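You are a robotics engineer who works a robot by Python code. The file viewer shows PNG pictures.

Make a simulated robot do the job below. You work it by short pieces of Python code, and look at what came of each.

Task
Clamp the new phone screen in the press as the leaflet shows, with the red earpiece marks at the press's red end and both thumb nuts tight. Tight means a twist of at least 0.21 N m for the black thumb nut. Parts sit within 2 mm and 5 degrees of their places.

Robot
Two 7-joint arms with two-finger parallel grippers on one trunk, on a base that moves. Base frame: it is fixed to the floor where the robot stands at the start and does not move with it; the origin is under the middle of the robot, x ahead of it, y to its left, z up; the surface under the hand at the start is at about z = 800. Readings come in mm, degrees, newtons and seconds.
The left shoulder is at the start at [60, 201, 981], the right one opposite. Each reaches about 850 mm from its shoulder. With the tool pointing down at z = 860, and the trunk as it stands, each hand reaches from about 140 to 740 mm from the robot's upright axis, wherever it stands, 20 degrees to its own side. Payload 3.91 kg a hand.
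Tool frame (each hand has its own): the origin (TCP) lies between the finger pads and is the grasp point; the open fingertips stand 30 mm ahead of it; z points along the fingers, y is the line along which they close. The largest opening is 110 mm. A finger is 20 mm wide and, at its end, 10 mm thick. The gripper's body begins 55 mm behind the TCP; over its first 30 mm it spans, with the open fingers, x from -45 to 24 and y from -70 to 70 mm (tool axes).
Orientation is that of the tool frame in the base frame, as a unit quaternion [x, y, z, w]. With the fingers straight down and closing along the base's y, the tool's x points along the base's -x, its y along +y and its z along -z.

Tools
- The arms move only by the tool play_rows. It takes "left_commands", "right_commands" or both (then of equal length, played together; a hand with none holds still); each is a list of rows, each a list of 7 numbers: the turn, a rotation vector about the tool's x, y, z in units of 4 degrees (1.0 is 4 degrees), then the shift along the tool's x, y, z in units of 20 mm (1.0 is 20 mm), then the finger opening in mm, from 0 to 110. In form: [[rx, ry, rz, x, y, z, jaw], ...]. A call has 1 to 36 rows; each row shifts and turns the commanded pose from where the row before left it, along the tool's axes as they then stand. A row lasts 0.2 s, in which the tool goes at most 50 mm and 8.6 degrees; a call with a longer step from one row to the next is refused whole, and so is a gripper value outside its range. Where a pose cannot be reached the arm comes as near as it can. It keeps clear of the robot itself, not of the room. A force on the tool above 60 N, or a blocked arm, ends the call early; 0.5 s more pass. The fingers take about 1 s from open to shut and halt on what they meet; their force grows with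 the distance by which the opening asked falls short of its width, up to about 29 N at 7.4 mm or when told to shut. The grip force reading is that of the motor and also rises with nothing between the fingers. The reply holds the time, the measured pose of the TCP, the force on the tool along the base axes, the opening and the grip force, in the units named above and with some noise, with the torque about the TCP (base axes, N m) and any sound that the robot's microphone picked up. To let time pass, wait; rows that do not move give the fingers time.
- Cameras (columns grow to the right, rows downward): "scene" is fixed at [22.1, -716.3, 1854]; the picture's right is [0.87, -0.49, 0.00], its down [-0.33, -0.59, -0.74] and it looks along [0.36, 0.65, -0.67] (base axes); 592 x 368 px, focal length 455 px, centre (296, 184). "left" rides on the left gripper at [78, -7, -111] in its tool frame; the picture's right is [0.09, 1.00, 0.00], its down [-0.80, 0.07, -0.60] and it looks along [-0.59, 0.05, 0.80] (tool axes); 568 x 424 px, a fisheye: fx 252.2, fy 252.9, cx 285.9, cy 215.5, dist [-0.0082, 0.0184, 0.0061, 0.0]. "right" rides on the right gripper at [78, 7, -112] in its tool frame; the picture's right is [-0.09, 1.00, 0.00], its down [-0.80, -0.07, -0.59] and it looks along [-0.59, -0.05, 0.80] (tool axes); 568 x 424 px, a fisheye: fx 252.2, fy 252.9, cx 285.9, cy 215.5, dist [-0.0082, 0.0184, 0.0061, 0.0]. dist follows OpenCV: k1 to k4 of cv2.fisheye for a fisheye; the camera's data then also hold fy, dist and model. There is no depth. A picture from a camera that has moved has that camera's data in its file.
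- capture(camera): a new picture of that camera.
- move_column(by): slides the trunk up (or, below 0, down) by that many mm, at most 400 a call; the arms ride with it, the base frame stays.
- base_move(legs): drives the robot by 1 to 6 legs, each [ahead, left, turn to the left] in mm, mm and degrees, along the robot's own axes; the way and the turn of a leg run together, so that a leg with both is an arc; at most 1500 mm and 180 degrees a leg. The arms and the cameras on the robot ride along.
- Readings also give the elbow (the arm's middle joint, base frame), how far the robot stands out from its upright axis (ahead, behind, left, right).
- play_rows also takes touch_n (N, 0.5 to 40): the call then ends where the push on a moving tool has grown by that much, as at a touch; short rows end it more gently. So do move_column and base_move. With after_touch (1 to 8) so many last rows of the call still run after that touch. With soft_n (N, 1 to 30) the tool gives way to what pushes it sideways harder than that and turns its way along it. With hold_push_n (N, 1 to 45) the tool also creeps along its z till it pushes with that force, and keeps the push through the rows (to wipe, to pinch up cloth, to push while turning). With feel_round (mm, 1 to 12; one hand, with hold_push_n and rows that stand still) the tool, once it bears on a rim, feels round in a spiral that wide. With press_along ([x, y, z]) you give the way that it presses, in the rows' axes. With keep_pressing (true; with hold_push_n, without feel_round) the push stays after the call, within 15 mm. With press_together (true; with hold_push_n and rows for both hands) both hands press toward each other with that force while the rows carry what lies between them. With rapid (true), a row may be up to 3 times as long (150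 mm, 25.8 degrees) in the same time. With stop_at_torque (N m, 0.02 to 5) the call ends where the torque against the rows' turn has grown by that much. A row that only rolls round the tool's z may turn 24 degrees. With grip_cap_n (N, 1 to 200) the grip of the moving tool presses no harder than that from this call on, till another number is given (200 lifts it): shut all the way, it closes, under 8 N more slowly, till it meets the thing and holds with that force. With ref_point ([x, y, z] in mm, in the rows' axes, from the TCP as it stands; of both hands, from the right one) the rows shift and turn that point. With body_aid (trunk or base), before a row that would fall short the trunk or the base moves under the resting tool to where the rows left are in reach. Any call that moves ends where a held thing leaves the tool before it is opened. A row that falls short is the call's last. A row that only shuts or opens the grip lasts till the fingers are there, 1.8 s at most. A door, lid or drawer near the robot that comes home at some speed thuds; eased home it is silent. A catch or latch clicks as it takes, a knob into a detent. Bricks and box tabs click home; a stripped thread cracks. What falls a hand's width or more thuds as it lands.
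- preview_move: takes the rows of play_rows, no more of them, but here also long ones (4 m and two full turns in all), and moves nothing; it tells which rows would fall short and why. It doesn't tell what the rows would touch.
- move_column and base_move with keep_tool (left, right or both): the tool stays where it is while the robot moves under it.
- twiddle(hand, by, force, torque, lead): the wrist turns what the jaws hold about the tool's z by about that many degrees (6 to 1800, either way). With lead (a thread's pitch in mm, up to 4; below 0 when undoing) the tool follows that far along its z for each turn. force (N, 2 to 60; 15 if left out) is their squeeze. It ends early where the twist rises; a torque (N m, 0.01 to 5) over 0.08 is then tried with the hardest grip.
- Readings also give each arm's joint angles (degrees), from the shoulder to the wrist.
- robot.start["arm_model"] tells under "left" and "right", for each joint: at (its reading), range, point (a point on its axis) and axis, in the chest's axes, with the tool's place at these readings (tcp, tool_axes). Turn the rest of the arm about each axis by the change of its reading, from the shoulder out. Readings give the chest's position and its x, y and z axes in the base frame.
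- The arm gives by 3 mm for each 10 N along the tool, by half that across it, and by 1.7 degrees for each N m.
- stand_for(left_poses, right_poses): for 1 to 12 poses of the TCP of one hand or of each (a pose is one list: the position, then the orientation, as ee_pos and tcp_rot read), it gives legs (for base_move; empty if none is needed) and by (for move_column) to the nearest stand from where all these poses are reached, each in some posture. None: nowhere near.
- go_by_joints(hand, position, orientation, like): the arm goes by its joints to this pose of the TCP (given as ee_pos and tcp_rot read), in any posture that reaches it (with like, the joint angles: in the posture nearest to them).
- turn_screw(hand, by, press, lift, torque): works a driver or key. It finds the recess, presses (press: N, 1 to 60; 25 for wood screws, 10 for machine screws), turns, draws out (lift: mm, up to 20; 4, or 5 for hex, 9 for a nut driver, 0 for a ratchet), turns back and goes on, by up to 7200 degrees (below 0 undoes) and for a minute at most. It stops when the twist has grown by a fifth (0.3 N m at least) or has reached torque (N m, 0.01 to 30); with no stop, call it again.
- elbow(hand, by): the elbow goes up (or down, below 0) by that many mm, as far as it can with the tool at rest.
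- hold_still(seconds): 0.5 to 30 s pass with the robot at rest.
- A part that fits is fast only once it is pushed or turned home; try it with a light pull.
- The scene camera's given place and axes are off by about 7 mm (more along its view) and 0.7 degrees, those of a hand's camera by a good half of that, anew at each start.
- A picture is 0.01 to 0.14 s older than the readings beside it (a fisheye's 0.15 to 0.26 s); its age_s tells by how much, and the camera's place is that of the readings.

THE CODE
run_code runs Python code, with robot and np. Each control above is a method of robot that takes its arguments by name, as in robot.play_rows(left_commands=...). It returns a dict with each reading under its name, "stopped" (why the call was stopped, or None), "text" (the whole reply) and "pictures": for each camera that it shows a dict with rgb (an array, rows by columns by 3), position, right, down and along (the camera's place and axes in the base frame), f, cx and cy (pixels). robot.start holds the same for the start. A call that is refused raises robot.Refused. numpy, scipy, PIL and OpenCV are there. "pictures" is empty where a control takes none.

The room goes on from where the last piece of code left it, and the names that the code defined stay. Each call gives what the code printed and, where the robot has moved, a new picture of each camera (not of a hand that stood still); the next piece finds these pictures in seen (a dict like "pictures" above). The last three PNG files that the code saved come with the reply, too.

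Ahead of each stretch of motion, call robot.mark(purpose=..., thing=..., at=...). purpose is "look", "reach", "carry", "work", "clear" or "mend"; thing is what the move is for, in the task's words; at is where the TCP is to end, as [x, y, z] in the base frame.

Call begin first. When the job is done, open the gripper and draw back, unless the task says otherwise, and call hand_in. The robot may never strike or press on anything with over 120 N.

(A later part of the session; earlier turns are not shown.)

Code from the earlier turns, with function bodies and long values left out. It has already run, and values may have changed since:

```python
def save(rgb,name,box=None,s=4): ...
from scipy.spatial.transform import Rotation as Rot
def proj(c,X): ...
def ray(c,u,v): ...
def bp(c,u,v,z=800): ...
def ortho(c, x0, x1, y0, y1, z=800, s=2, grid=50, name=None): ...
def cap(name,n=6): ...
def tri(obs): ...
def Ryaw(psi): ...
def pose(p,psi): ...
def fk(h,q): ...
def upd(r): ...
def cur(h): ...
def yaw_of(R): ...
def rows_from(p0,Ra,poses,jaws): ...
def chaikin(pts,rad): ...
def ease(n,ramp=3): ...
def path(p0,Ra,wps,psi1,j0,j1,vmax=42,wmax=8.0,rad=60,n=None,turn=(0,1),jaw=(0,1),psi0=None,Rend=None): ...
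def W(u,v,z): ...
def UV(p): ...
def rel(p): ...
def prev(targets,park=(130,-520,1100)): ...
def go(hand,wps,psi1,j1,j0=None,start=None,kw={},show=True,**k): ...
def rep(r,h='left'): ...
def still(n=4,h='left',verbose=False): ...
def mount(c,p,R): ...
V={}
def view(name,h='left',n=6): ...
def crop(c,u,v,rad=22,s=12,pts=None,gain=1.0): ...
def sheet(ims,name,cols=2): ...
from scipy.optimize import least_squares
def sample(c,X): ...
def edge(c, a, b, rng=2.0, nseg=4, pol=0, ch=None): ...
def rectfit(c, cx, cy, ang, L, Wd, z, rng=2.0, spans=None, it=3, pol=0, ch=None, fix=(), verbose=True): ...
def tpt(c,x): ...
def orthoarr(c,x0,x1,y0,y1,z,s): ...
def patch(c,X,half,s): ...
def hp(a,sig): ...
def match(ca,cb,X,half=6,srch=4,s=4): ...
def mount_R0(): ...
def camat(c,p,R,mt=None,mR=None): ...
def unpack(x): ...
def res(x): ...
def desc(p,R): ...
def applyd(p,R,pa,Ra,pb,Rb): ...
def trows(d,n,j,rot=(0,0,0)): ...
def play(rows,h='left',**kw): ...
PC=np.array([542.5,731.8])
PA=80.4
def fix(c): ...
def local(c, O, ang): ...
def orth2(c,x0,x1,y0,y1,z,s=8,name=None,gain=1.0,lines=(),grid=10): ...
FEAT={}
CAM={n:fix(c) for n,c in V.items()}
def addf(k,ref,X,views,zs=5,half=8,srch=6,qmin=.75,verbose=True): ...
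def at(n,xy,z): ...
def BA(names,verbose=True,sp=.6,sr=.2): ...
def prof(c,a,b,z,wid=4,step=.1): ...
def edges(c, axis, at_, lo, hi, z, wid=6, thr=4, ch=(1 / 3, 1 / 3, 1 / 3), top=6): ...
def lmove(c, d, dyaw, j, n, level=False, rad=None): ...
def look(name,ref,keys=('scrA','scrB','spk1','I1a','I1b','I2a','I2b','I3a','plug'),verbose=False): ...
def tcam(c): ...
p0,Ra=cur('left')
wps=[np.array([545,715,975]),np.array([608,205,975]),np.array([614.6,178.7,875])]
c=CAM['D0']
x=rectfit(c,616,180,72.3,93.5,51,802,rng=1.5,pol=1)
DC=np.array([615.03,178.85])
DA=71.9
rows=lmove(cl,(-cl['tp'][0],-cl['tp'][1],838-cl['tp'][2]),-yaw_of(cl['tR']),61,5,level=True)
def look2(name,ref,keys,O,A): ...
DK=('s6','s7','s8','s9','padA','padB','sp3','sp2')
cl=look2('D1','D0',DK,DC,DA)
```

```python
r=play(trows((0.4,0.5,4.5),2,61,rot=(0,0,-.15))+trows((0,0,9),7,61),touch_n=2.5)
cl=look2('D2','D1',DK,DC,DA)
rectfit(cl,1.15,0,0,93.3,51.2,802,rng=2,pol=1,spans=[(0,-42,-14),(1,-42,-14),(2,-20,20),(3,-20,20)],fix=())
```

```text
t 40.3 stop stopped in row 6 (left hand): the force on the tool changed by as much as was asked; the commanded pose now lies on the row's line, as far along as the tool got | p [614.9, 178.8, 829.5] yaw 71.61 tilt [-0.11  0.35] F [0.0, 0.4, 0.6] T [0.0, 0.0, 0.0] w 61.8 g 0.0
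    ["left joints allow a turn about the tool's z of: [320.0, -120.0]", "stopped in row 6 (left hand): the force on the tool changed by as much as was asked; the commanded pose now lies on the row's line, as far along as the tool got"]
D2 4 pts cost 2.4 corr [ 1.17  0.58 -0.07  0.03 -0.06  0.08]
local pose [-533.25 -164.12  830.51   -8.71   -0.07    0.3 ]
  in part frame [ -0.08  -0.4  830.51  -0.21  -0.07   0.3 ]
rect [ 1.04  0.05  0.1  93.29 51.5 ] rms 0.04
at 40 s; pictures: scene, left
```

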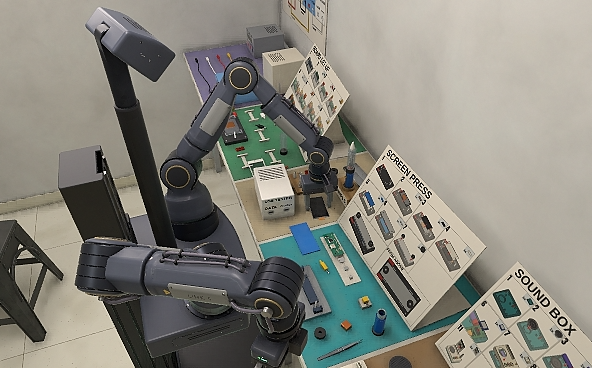

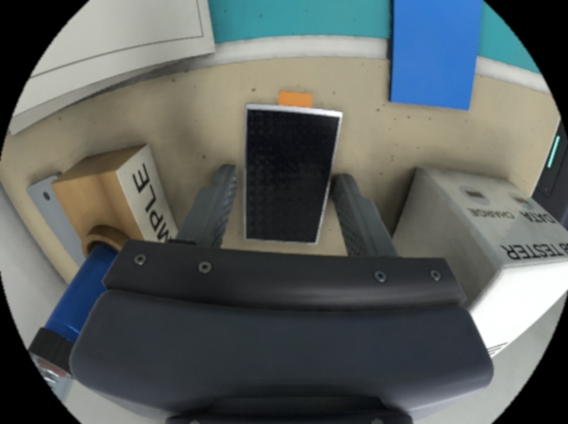

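```python
r=play(trows((0,0,-0.4),1,61)+trows((0,0,0),1,42),grip_cap_n=13)
cl=look2('D3','D2',DK,DC,DA)
SPD=[(0,-42,-14),(1,-42,-14),(2,-20,20),(3,-20,20),(0,15,40),(1,15,40)]
rectfit(cl,1.15,0,0,93.3,51.2,802,rng=1.5,pol=1,spans=SPD)
zd=802-cl['tp'][2]; print(zd)
rectfit(tcam(V['D3']),1.15,0,0,93.3,51.2,zd,rng=1.5,pol=1,spans=SPD)
save(V['D3']['rgb'],'a.png',(215,70,375,260),6)
```

```text
t 41.4 stop None | p [614.8, 178.7, 829.6] yaw 71.77 tilt [0.03 0.16] F [-1.1, -1.2, 1.8] T [-0.01, 0.0, 0.0] w 53.2 g 10.7
    ["left joints allow a turn about the tool's z of: [320.0, -120.0]"]
D3 4 pts cost 2.1 corr [ 0.79  0.45  0.21  0.01  0.04 -0.09]
local pose [-533.41 -163.93  830.75   -8.72   -0.02    0.17]
  in part frame [ -0.27  -0.25 830.75  -0.22  -0.02   0.17]
rect [ 0.91 -0.35 -0.13 93.41 51.25] rms 0.07
-28.745458970244613
rect [ 1.31 -0.12  0.09 93.54 51.26] rms 0.07
at 41 s; pictures: scene, left, a.png
```

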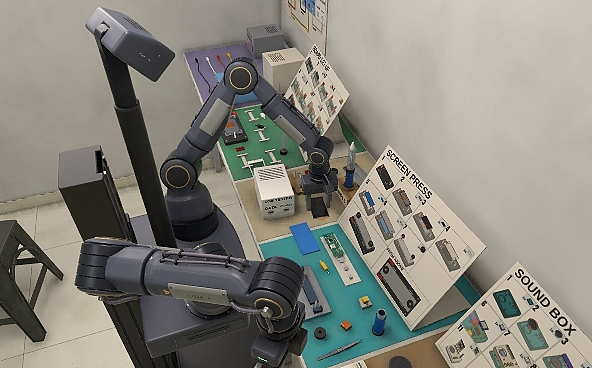

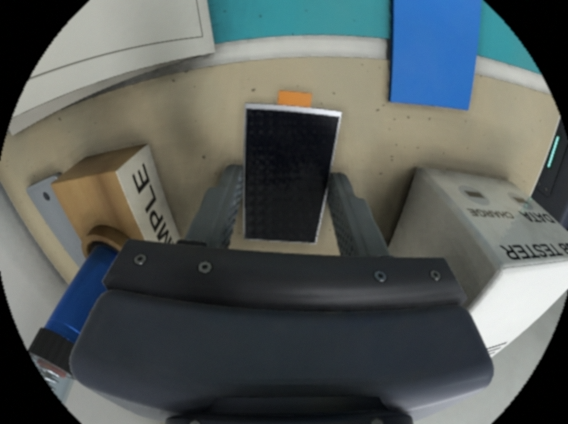

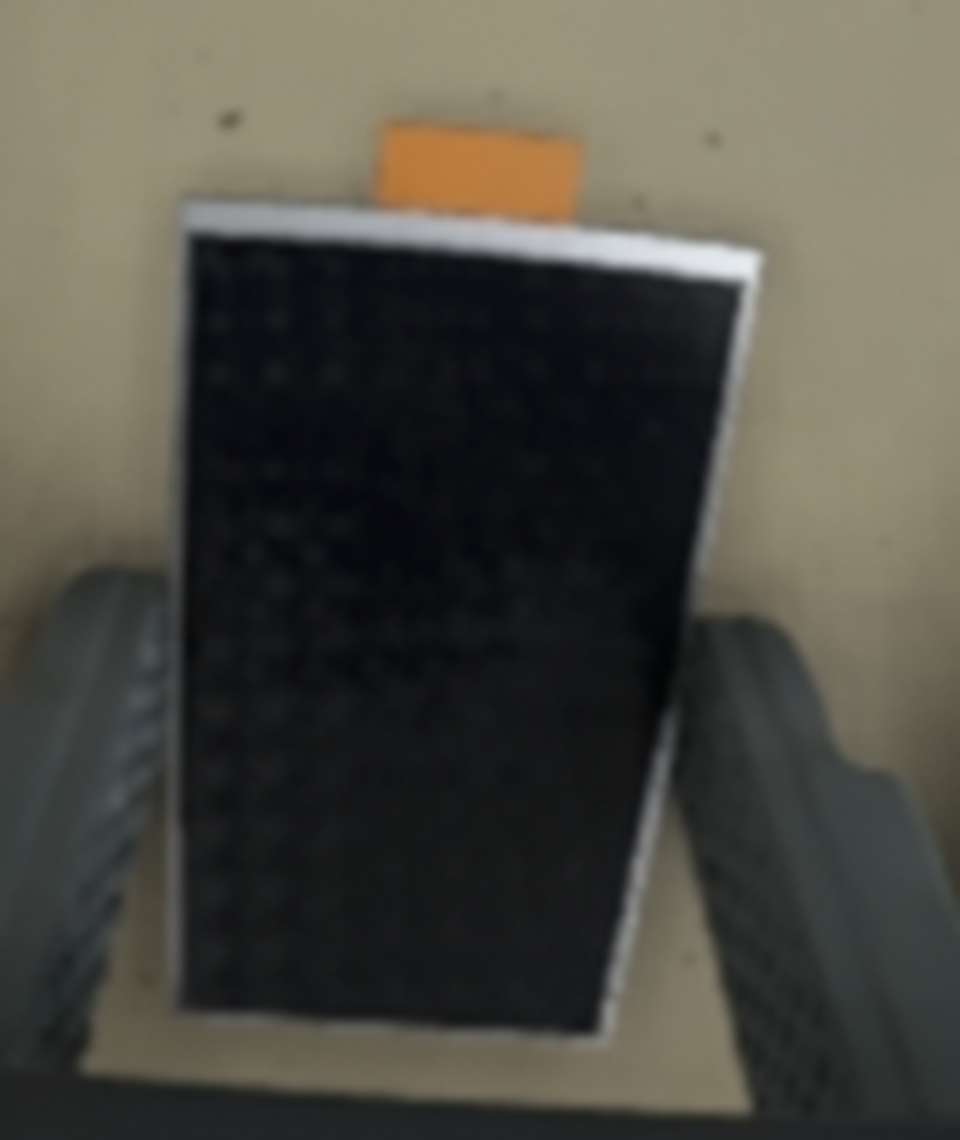

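```python
def L2W(x,y,z): return np.r_[PC,0]+Rot.from_euler('z',PA,degrees=True).apply([x,y,z])
c=CAM['D3']; p0,Ra=c['tp'],c['tR']
wps=[np.array([612,182,965]),L2W(-25,0,965),L2W(-.15,-.15,860)]
rows=path(p0,Ra,wps,PA+.05,42,42,rad=55,vmax=40); print(len(rows)); print(robot.preview_move(left_commands=rows)['text'])
robot.mark(purpose='carry',thing='display',at=[542.5,731.8,851])
r=play(rows)
c=look('P5','P1')
rectfit(tcam(V['P5']),1.15,0,0,93.3,51.2,zd,rng=1.5,pol=1,spans=SPD)
orth2(c,-105,70,-55,55,821,s=7,name='a.png',gain=1.4)
```

```text
22
every row is in reach
t 46.8 stop None | p [538.6, 730.4, 860.5] yaw 80.67 tilt [ 0.06 -0.25] F [0.2, 0.1, -0.1] T [-0.03, -0.03, -0.02] w 53.4 g 10.7
    ["left joints allow a turn about the tool's z of: [220.0, -180.0]"]
P5 9 pts cost 1.9 corr [-0.33  0.9  -0.81  0.03  0.11 -0.13]
local pose [ -1.01   4.18 860.26   0.14  -0.05  -0.26]
rect [ 1.15 -0.08  0.15 93.33 51.21] rms 0.08
at 47 s; pictures: scene, left, a.png
```

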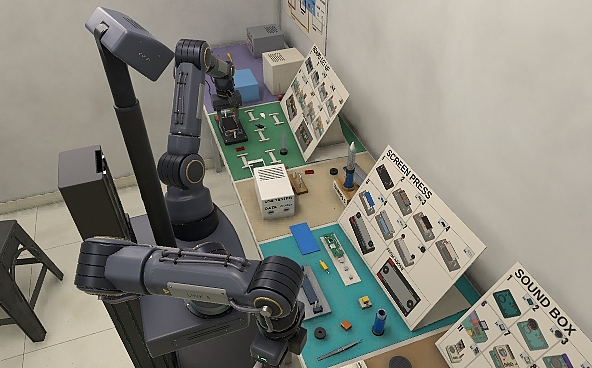

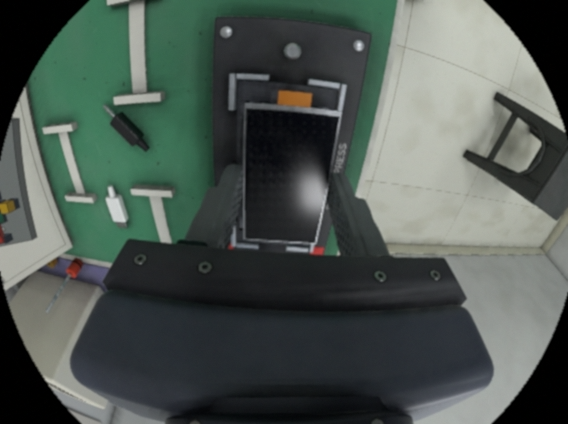

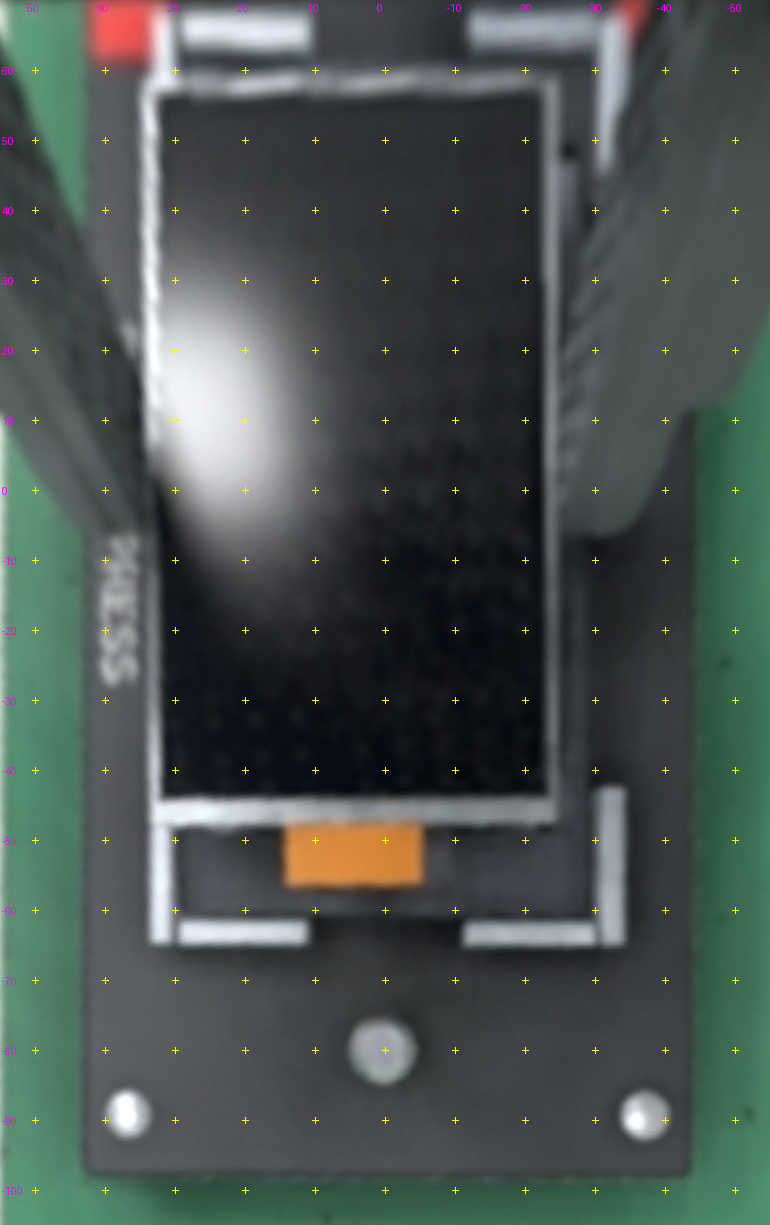

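```python
c4=local(CAM['P4'],PC,PA); cu=rectfit(c4,9.5,0,0,40,36,818.8)
POCK=np.array([cu[0]-9.64,cu[1]-9.64*np.radians(cu[2]),cu[2]]); print('pocket',POCK)
def dispose(c,z=None):
    x=rectfit(c,c['tp'][0]+1.15,c['tp'][1],yaw_of(c['tR']),93.3,51.2,c['tp'][2]+zd if z is None else z,rng=1.5,pol=1,spans=SPD)
    return np.array([x[0]-1.15,x[1],x[2]])
d=dispose(c); e=POCK-d; print('err',e)
r=play(lmove(c,(e[0],e[1],853.7-c['tp'][2]),e[2],42,4,level=False))
c=look('P6','P5'); d=dispose(c); print('err',POCK-d)
orth2(c,-70,65,-45,45,c['tp'][2]+zd,s=9,name='a.png',gain=1.6)
```

```text
rect [ 9.81 -0.39  0.15 39.52 35.66] rms 0.04
pocket [ 0.173 -0.419  0.151]
rect [ 0.37  4.14  0.29 93.59 51.21] rms 0.08
err [ 0.958 -4.559 -0.134]
t 47.8 stop None | p [544.5, 729.2, 854.4] yaw 80.67 tilt [ 0.06 -0.25] F [-0.9, -0.8, 0.1] T [0.01, -0.01, 0.03] w 53.4 g 11.6
    ["left joints allow a turn about the tool's z of: [220.0, -180.0]"]
P6 9 pts cost 2.5 corr [-0.88  1.5   0.19  0.03  0.04 -0.1 ]
local pose [ -0.52  -1.11 854.71   0.16   0.02  -0.27]
rect [ 0.88 -1.18  0.37 93.62 51.17] rms 0.09
err [ 0.444  0.766 -0.215]
at 48 s; pictures: scene, left, a.png
```

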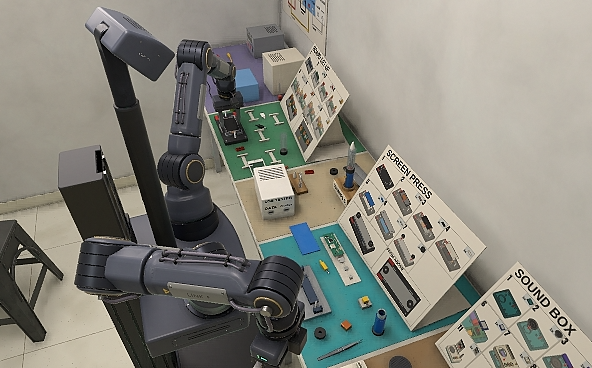

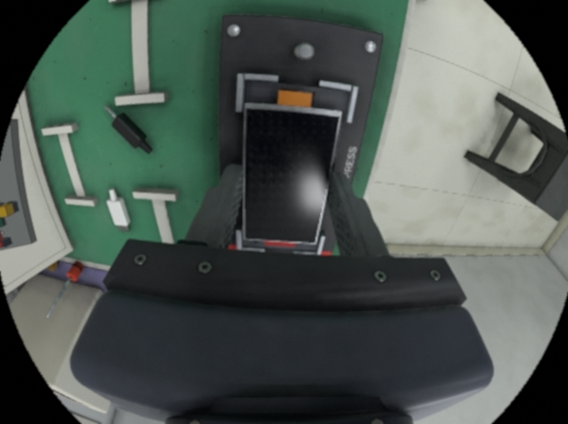

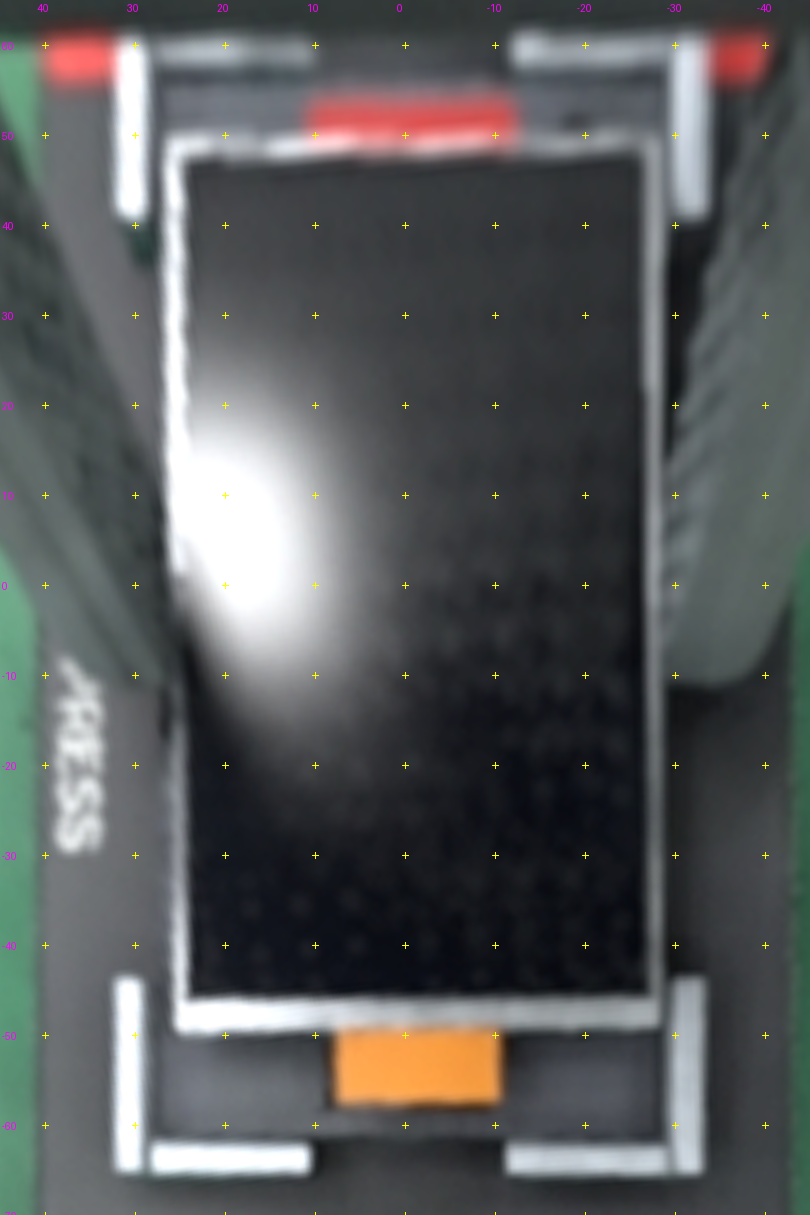

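```python
from scipy.special import erf
def fitprof(c,axis,at_,lo,hi,z,e0,wid=8,gam=2.2,tie=None,sig=None):
    a,b=((lo,at_),(hi,at_)) if axis==0 else ((at_,lo),(at_,hi))
    t,I=prof(c,a,b,z,wid,.1); t=t+lo; I=(np.clip(I,1,255)/255)**gam; I=I.mean(1); n=len(e0)
    def model(x):
        s=x[n] if sig is None else sig
        A=np.stack([np.ones_like(t)]+[.5*(1+erf((t-e)/(s*1.41421))) for e in x[:n]],1)
        w=1/np.maximum(I,.003)**(1-1/gam); co=np.linalg.lstsq(A*w[:,None],I*w,rcond=None)[0]
        return (A@co-I)*w,co
    s=least_squares(lambda x:np.r_[model(x)[0],(x[:n]-e0)*.002],np.r_[e0,.6]); co=np.cumsum(model(s.x)[1])
    return s.x.round(2),(np.clip(co,0,None)**(1/gam)*255).round(),round(float(np.sqrt(np.mean(s.fun**2))*255/gam),2)
t=tcam(V['P3']); t5=tcam(V['L6'])
for gam in (1.0,2.2):
    print('gam',gam)
    print('copper',fitprof(t,0,0,-13,-5,-28.1,[-9.2],gam=gam),fitprof(t,1,10,14,22,-28.1,[17.7],gam=gam),fitprof(t,1,10,-22,-14,-28.1,[-18],gam=gam))
    print('frame near',fitprof(t5,0,18,-52,-45,-26,[-48.3],gam=gam),fitprof(t5,0,-18,-52,-45,-26,[-48.3],gam=gam),fitprof(t5,0,0,-59.3,-54,-26,[-57],gam=gam))
    print('frame far',fitprof(t5,0,18,44,54,-26,[48,50],gam=gam),fitprof(t5,0,-12,44,52.5,-26,[48,50],gam=gam))
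    print('pocket y',fitprof(t5,1,-44,23.5,28.3,-26,[26.3],5,gam=gam),fitprof(t5,1,-44,-29,-24,-26,[-27.5],5,gam=gam))
    print('notch',fitprof(t5,1,-53,5,13,-26,[9],4,gam=gam),fitprof(t5,1,-53,-14,-6,-26,[-10],4,gam=gam))
    td=tcam(V['P5'])
    print('disp near',fitprof(td,0,-16,-53,-42,zd,[-48.8,-45.5],gam=gam),fitprof(td,0,16,-53,-42,zd,[-48.8,-45.5],gam=gam))
    print('disp far',fitprof(td,0,-18,44,53,zd,[48,49.5],gam=gam),fitprof(td,0,0,44,53,zd,[48,49.5],gam=gam))
    print('disp sides',fitprof(td,1,-25,22,30,zd,[25.8,27],gam=gam),fitprof(td,1,-25,-29,-22,zd,[-27,-25.8],gam=gam))
    print('flex',fitprof(td,0,0,-60,-54,zd,[-57],gam=gam),fitprof(td,1,-53,6,12,zd,[9],4,gam=gam),fitprof(td,1,-53,-12,-6,zd,[-9],4,gam=gam))
orth2(t5,-66,62,-36,36,-26,s=10,name='a.png',gain=1.6,grid=5)
```

```text
gam 1.0
copper (array([-9. ,  0.7]), array([121., 110.]), 0.53) (array([17.71,  0.79]), array([124., 139.]), 0.37) (array([-18.2 ,  -0.23]), array([ 93., 103.]), 1.59)
frame near (array([-48.27,   0.4 ]), array([ 76., 101.]), 0.62) (array([-47.91,   0.43]), array([ 96., 139.]), 0.89) (array([-56.79,   0.44]), array([ 86., 131.]), 1.33)
frame far (array([47.91, 49.6 ,  0.95]), array([83., 12., 84.]), 0.38) (array([48.71, 49.35,  1.14]), array([96.,  0., 91.]), 0.56)
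pocket y (array([25.84,  0.32]), array([92., 59.]), 2.39) (array([-27.09,   0.5 ]), array([ 91., 133.]), 1.25)
notch (array([8.55, 0.45]), array([122.,  82.]), 0.61) (array([-9.51,  0.59]), array([ 95., 129.]), 2.02)
disp near (array([-48.9 , -45.54,   0.52]), array([34., 97., 12.]), 3.1) (array([-49.08, -45.59,   0.61]), array([ 45., 159.,  15.]), 0.91)
disp far (array([47.9 , 50.66,  0.71]), array([31., 95., 43.]), 0.89) (array([47.79, 50.52,  0.81]), array([ 34., 112.,  53.]), 1.16)
disp sides (array([25.65, 25.81,  0.56]), array([ 17., 218.,  83.]), 9.63) (array([-27.48, -25.75,   0.45]), array([28., 62., 13.]), 0.76)
flex (array([-57.03,   0.43]), array([ 44., 100.]), 1.61) (array([8.93, 0.48]), array([103.,  37.]), 0.98) (array([-9.23,  0.49]), array([48., 94.]), 0.48)
gam 2.2
copper (array([-10.44,   0.79]), array([122., 119.]), 0.78) (array([18.46,  0.29]), array([134., 139.]), 0.64) (array([-18.45,  -0.12]), array([ 99., 103.]), 3.01)
frame near (array([-48.23,   0.39]), array([ 76., 101.]), 0.62) (array([-47.86,   0.43]), array([ 96., 139.]), 0.87) (array([-56.73,   0.44]), array([ 86., 131.]), 1.38)
frame far (array([47.36, 50.15,  0.79]), array([83., 31., 84.]), 0.38) (array([47.61, 50.47,  0.97]), array([97., 11., 92.]), 0.49)
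pocket y (array([25.79,  0.32]), array([92., 59.]), 2.36) (array([-27.03,   0.5 ]), array([ 91., 133.]), 1.21)
notch (array([8.49, 0.45]), array([122.,  82.]), 0.59) (array([-9.45,  0.58]), array([ 95., 129.]), 1.99)
disp near (array([-48.73, -45.83,   0.48]), array([33., 97., 12.]), 2.84) (array([-48.85, -45.93,   0.54]), array([ 45., 159.,  16.]), 1.13)
disp far (array([48.19, 50.43,  0.7 ]), array([31., 96., 43.]), 0.85) (array([48.17, 50.23,  0.82]), array([ 35., 116.,  53.]), 1.22)
disp sides (array([26.01, 26.09,  0.52]), array([ 17., 216.,  78.]), 9.38) (array([-27.34, -25.98,   0.44]), array([28., 64., 13.]), 0.58)
flex (array([-56.86,   0.46]), array([ 44., 112.]), 1.56) (array([8.72, 0.49]), array([114.,  37.]), 0.81) (array([-9.04,  0.52]), array([ 48., 106.]), 0.37)
at 48 s; pictures: a.png
```

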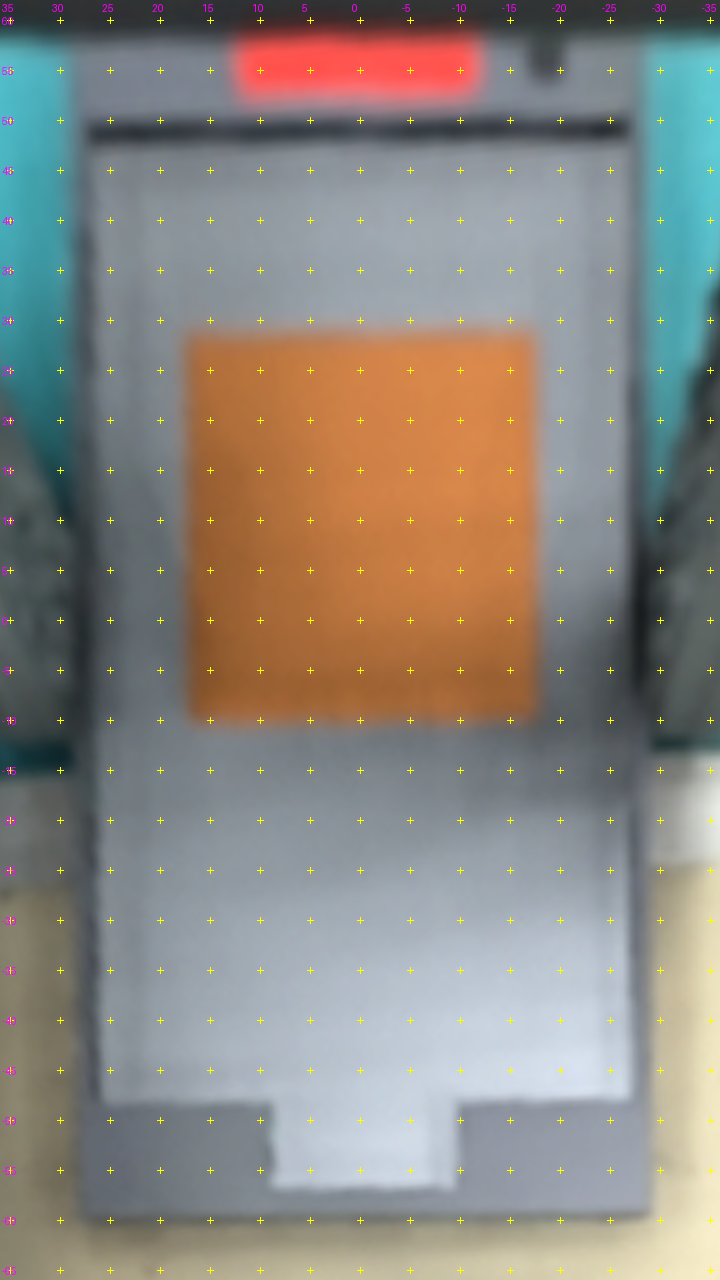

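```python
e=POCK-d
rows=trows((-e[0],e[1],1.0),2,42,rot=(0,0.2,-e[2]))+trows((0,0,4.5),6,42)
r=play(rows,touch_n=2.5)
c=look('P7','P6'); d=dispose(c); print('err',POCK-d)
rectfit(tcam(V['P7']),1.15,0,0,93.3,51.2,zd,rng=1.5,pol=1,spans=SPD)
orth2(c,-70,65,-45,45,c['tp'][2]+zd,s=9,name='a.png',gain=1.6)
```

```text
t 50.0 stop stopped in row 8 (left hand): the force on the tool changed by as much as was asked; the commanded pose now lies on the row's line, as far along as the tool got | p [544.3, 730.3, 850.3] yaw 80.18 tilt [-0.16  0.01] F [-0.3, 0.5, 0.1] T [0.0, -0.01, 0.01] w 53.4 g 11.4
    ["left joints allow a turn about the tool's z of: [220.0, -180.0]", "stopped in row 8 (left hand): the force on the tool changed by as much as was asked; the commanded pose now lies on the row's line, as far along as the tool got"]
P7 9 pts cost 8.1 corr [-0.62  0.7  -0.8   0.    0.02  0.06]
local pose [ -0.35  -1.17 850.4   -0.16  -0.18   0.02]
rect [ 0.7  -1.17 -0.08 92.88 51.26] rms 0.07
err [0.621 0.749 0.231]
rect [ 1.06 -0.11  0.09 92.9  51.27] rms 0.07
at 50 s; pictures: scene, left, a.png
```

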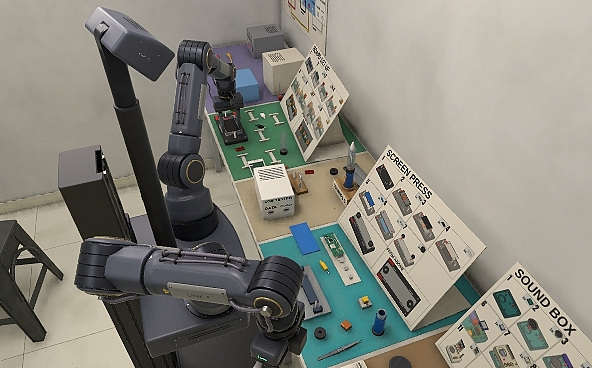

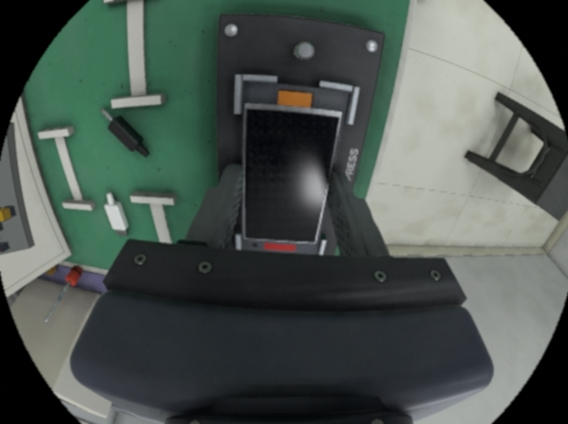

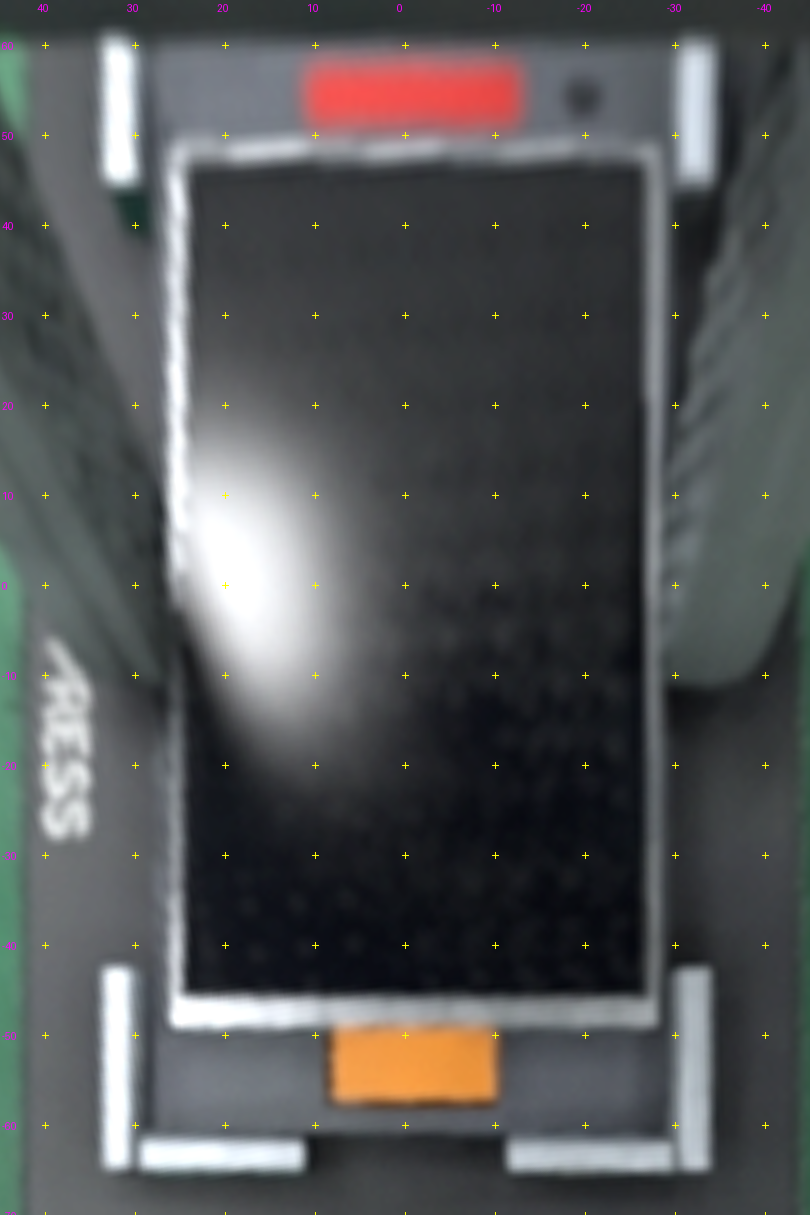

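```python
def red_y(c,z,x=55):
    e=edges(c,1,x,-16,16,z,3,thr=5,ch=(1,-.5,-.5),top=2); return (e[0][0]+e[1][0])/2,e
zr=819.8
c4=local(CAM['P4'],PC,PA)
for nm,cc in (('P4',c4),('P7',c)):
    print(nm,'red',red_y(cc,zr,56.3),'x',edges(cc,0,0,48,63,zr,10,thr=5,ch=(1,-.5,-.5)))
    print('   near end',edges(cc,0,0,-65,-58.5,zr,12),'sides',edges(cc,1,-55,-31,-26,zr,6,thr=2),edges(cc,1,-55,26,31,zr,6,thr=2))
    print('   guides',edges(cc,1,-52,-36,-29,823.5,6),edges(cc,1,-52,29,36,823.5,6),edges(cc,1,50,-36,-29,823.5,6),edges(cc,1,50,29,36,823.5,6),edges(cc,0,20,-68,-60,823.5,8),edges(cc,0,-20,-68,-60,823.5,8))
print('P4 pocket near',edges(c4,0,18,-53,-45,zr,8),edges(c4,0,-18,-53,-45,zr,8))
print('display near',edges(c,0,18,-53,-42,c['tp'][2]+zd,8),edges(c,0,-18,-53,-42,c['tp'][2]+zd,8))
```

```text
P4 red (-0.5, [(-12.65, 32), (11.65, -32)]) x [(52.35, 29), (59.15, -27)]
   near end [(-63.85, -4), (-60.75, 28)] sides [(-30.5, -47), (-28.4, 12), (-26.4, 2)] [(26.45, -3), (28.1, -5), (30.5, 57)]
   guides [(-33.7, 53), (-30.2, -51)] [(29.9, 59), (32.9, -66)] [(-34.1, 49), (-30.05, -38)] [(29.6, 54), (32.65, -60)] [(-67.35, -6), (-65.25, 74), (-61.9, -54), (-60.3, 5)] [(-67.5, -4), (-65.4, 63), (-61.95, -42)]
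P7 red (-0.8250000000000002, [(-12.9, 35), (11.25, -36)]) x [(52.8, 28), (59.55, -27)]
   near end [(-63.8, -4), (-60.65, 25)] sides [(-30.55, -38), (-26.4, 4)] [(28.3, -25), (30.6, 51)]
   guides [(-33.65, 57), (-30.25, -38)] [(30.1, 65), (32.9, -82)] [(-34.1, 55), (-30.15, -41)] [(29.65, 64), (32.85, -63)] [(-67.6, -4), (-66.75, -4), (-65.15, 88), (-62.0, -66), (-60.45, 5)] [(-65.35, 68), (-62.1, -44)]
P4 pocket near [(-48.9, 21)] [(-48.7, 8), (-45.55, 5)]
display near [(-52.1, -4), (-49.2, 73), (-45.7, -85)] [(-49.1, 35), (-45.75, -50)]
at 50 s; pictures: none, as the robot has not moved
```

```python
r=play(trows((-0.55,0.6,0),2,42)+trows((0,0,0),1,42))
c=look('P8','P7'); d=dispose(c); print('err',POCK-d)
def chk(c):
    print('red',red_y(c,zr,56.3),edges(c,0,0,48,63,zr,10,thr=5,ch=(1,-.5,-.5)),'frame end',edges(c,0,0,-62,-58.5,zr,12))
    print('display near',edges(c,0,18,-53,-42,c['tp'][2]+zd,8),edges(c,0,-18,-53,-42,c['tp'][2]+zd,8))
chk(c)
rectfit(tcam(V['P8']),1.15,0,0,93.3,51.2,zd,rng=1.5,pol=1,spans=SPD)
orth2(c,-70,65,-45,45,c['tp'][2]+zd,s=9,name='a.png',gain=1.6)
```

```text
t 50.6 stop None | p [543.9, 732.3, 851.5] yaw 80.18 tilt [-0.16  0.01] F [0.7, -0.2, 1.3] T [-0.02, -0.04, -0.05] w 53.4 g 10.9
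    ["left joints allow a turn about the tool's z of: [220.0, -180.0]"]
P8 9 pts cost 5.2 corr [-0.51 -0.61 -1.36  0.02 -0.03  0.01]
local pose [ -0.23  -0.14 850.15  -0.21  -0.13  -0.01]
rect [ 0.83 -0.16 -0.13 92.92 51.28] rms 0.07
err [ 0.495 -0.256  0.278]
red (-0.5499999999999998, [(-12.65, 37), (11.55, -36)]) [(53.1, 30), (59.7, -28)] frame end [(-60.5, 25)]
display near [(-51.85, -4), (-49.05, 73), (-45.6, -86)] [(-52.0, -4), (-48.95, 36), (-45.6, -52)]
rect [ 1.05 -0.1   0.07 92.9  51.27] rms 0.07
at 51 s; pictures: scene, a.png
```

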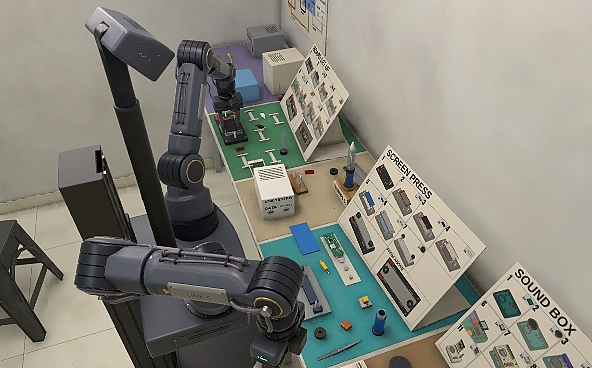

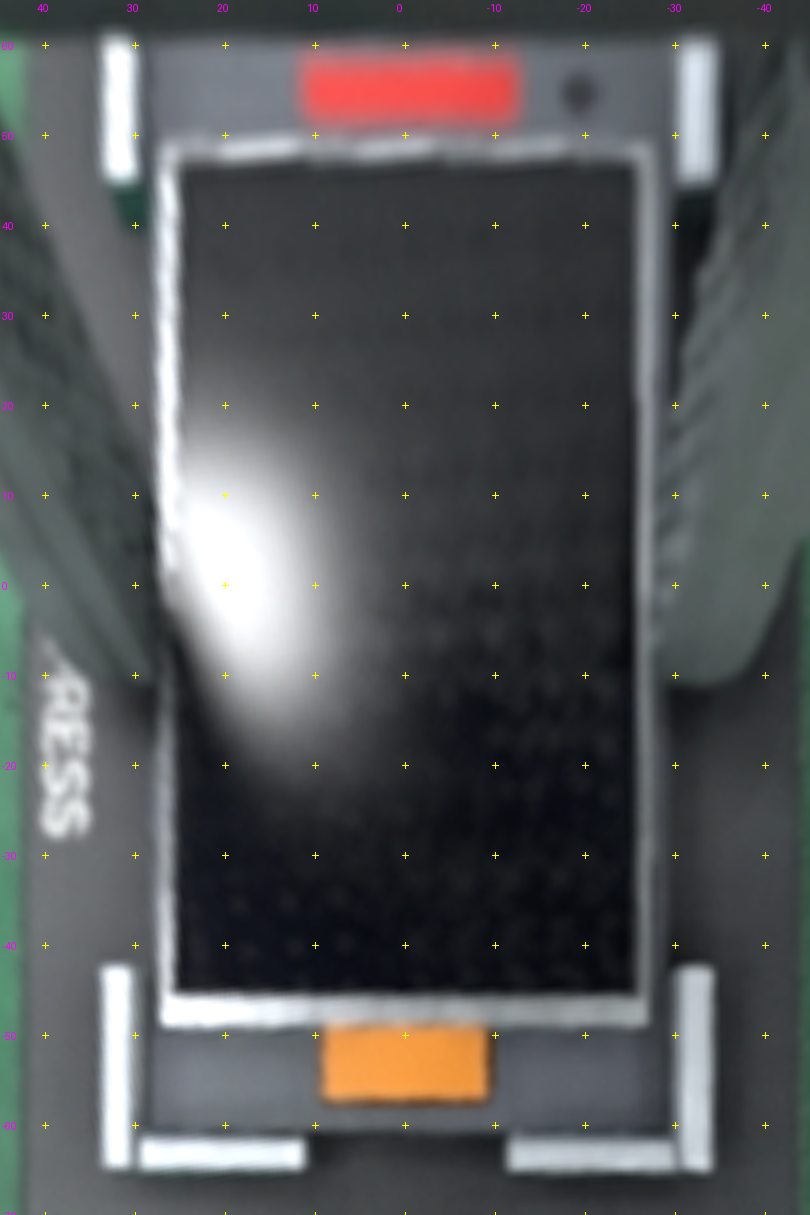

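```python
r=play(trows((-0.8,-0.1,0),2,42)+trows((0,0,0),1,42))
c=look('P9','P8'); d=dispose(c); print('err',POCK-d)
chk(c)
rectfit(tcam(V['P9']),1.15,0,0,93.3,51.2,zd,rng=1.5,pol=1,spans=SPD)
orth2(c,-70,65,-45,45,c['tp'][2]+zd,s=9,name='a.png',gain=1.6)
```

```text
t 51.3 stop None | p [543.8, 732.9, 849.9] yaw 80.02 tilt [-0.07  0.09] F [0.8, -1.8, 0.9] T [-0.06, -0.09, -0.05] w 53.4 g 10.7
    ["left joints allow a turn about the tool's z of: [220.0, -180.0]"]
P9 9 pts cost 5.0 corr [-0.97 -0.15 -0.36  0.01 -0.03  0.14]
local pose [  0.82   0.07 849.98  -0.23  -0.05   0.07]
rect [ 1.81 -0.02 -0.18 92.87 51.28] rms 0.07
err [-0.491 -0.397  0.333]
red (-0.47500000000000053, [(-12.55, 36), (11.6, -35)]) [(52.9, 30), (59.45, -28)] frame end [(-60.45, 26)]
display near [(-49.4, -14), (-48.05, 79), (-44.55, -85)] [(-51.85, -4), (-49.35, -16), (-48.0, 47), (-44.6, -51)]
rect [ 1.06 -0.11  0.04 92.93 51.29] rms 0.07
at 51 s; pictures: scene, a.png
```

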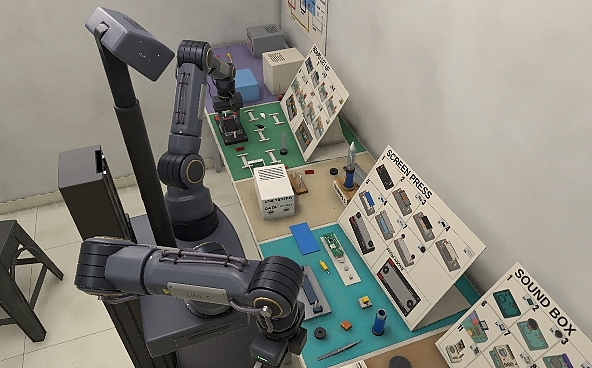

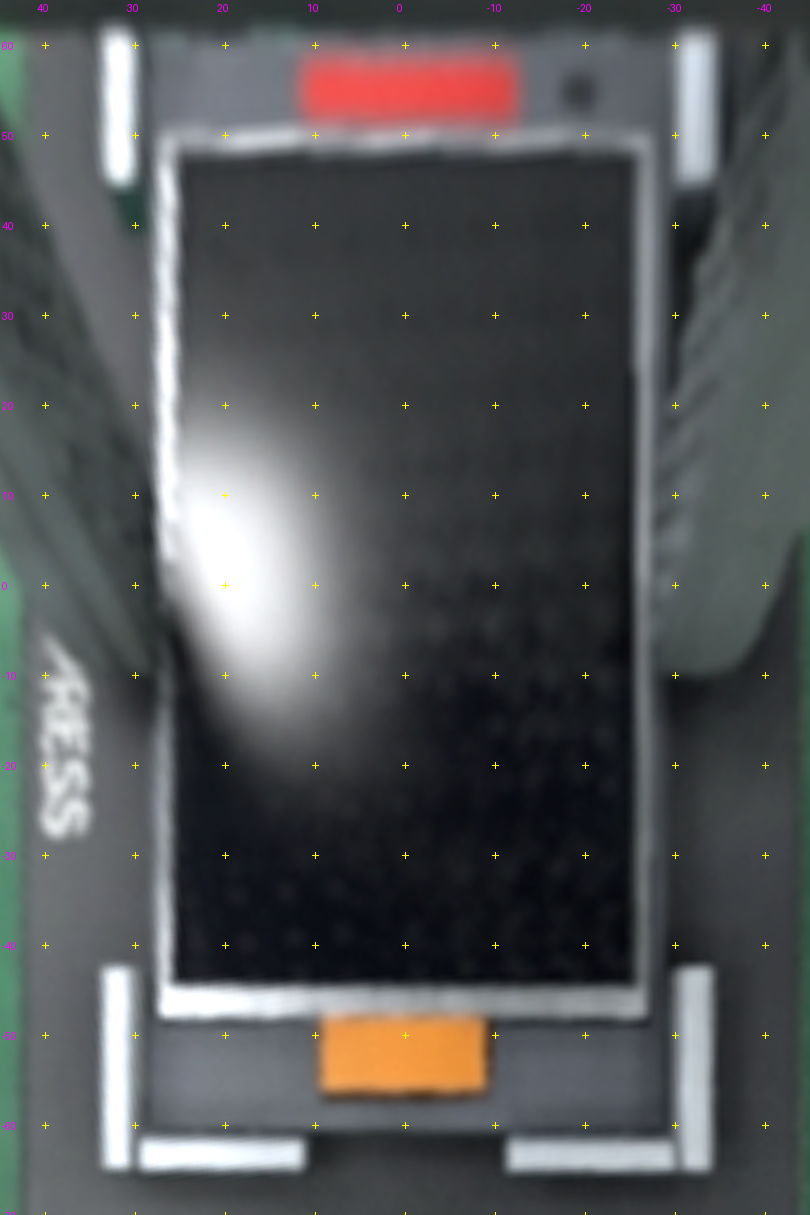

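```python
robot.mark(purpose='clear',thing='display',at=[543,732,850])
r=play(trows((0,0,0),1,58))
c=look('P10','P9')
for z in (819.8,821.3): print(z); dispose(c,z)
print('red',red_y(c,zr,56.3),'frame end',edges(c,0,0,-62,-58.5,zr,12))
print('display near',edges(c,0,18,-53,-42,zr,8),edges(c,0,-18,-53,-42,zr,8))
orth2(c,-70,65,-45,45,zr,s=9,name='a.png',gain=1.6)
```

```text
t 52.1 stop None | p [543.9, 733.1, 849.9] yaw 80.02 tilt [-0.07  0.09] F [-0.7, -0.1, 1.3] T [-0.02, -0.04, -0.03] w 58.2 g 0.1
    ["left joints allow a turn about the tool's z of: [220.0, -180.0]"]
P10 9 pts cost 1.3 corr [-0.88 -0.07 -0.43 -0.07  0.01  0.09]
local pose [  1.12  -0.03 849.92  -0.28  -0.08   0.16]
819.8
rect [ 1.43 -0.13 -0.15 92.73 50.96] rms 0.06
821.3
rect [ 0.62 -0.2  -0.14 91.77 50.42] rms 0.06
red (-0.6000000000000005, [(-12.65, 34), (11.45, -34)]) frame end [(-60.4, 28)]
display near [(-49.6, -5), (-48.2, 64), (-44.9, -83)] [(-49.45, -5), (-48.1, 29), (-44.95, -45)]
at 52 s; pictures: scene, left, a.png
```

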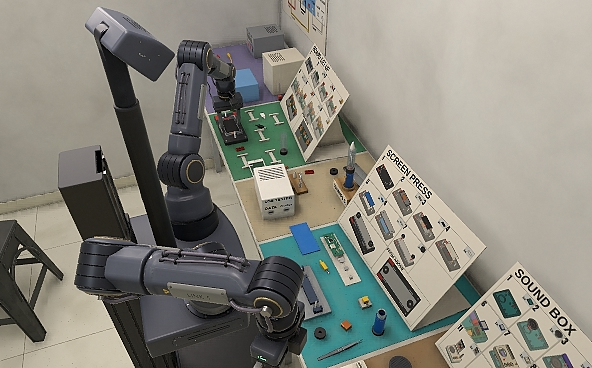

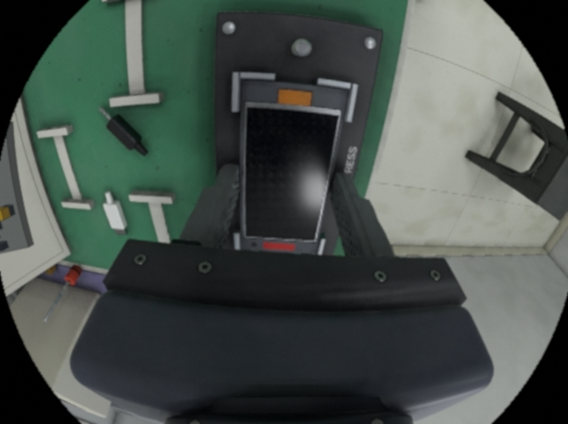

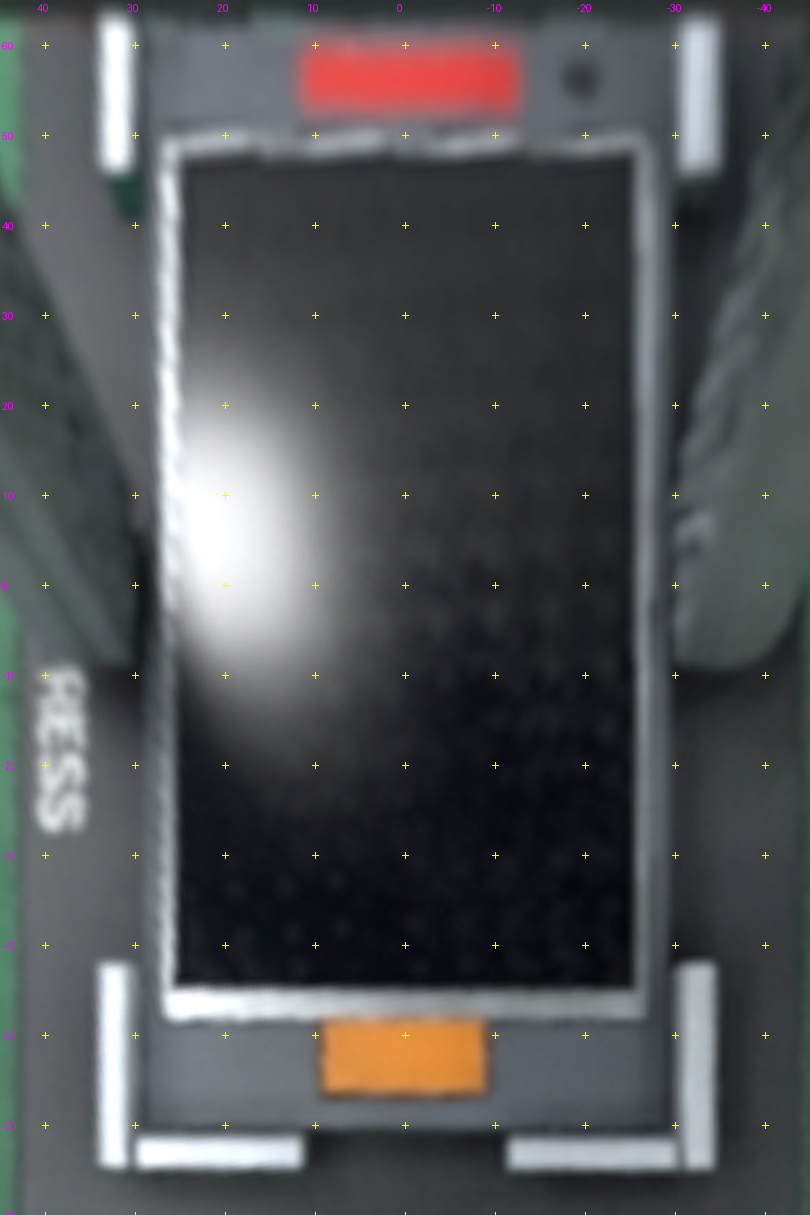

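```python
c=CAM['P10']; p0,Ra=c['tp'],c['tR']
wps=[np.r_[p0[:2],915],np.array([522,470,915]),np.array([526.5,434.5,882])]
rows=path(p0,Ra,wps,-100.2,58,72,rad=40,vmax=40,turn=(.1,.97),jaw=(.1,.6),wmax=8.4); print(len(rows)); print(robot.preview_move(left_commands=rows)['text'])
robot.mark(purpose='reach',thing='glass',at=[526.5,434.5,831])
r=play(rows)
view('G0'); CAM['G0']=fix(V['G0'])
ortho(CAM['G0'],460,600,350,570,z=801,s=6,grid=10,name='a.png')
save(V['G0']['rgb'],'b.png',(170,0,420,260),4.5)
```

```text
28
every row is in reach
t 58.2 stop None | p [527.7, 434.2, 883.4] yaw -99.98 tilt [-0.32  0.03] F [0.0, -0.4, 0.1] T [0.03, 0.0, 0.01] w 72.3 g 0.0
    ["left joints allow a turn about the tool's z of: [80.0, -260.0]"]
at 58 s; pictures: scene, left, a.png, b.png
```

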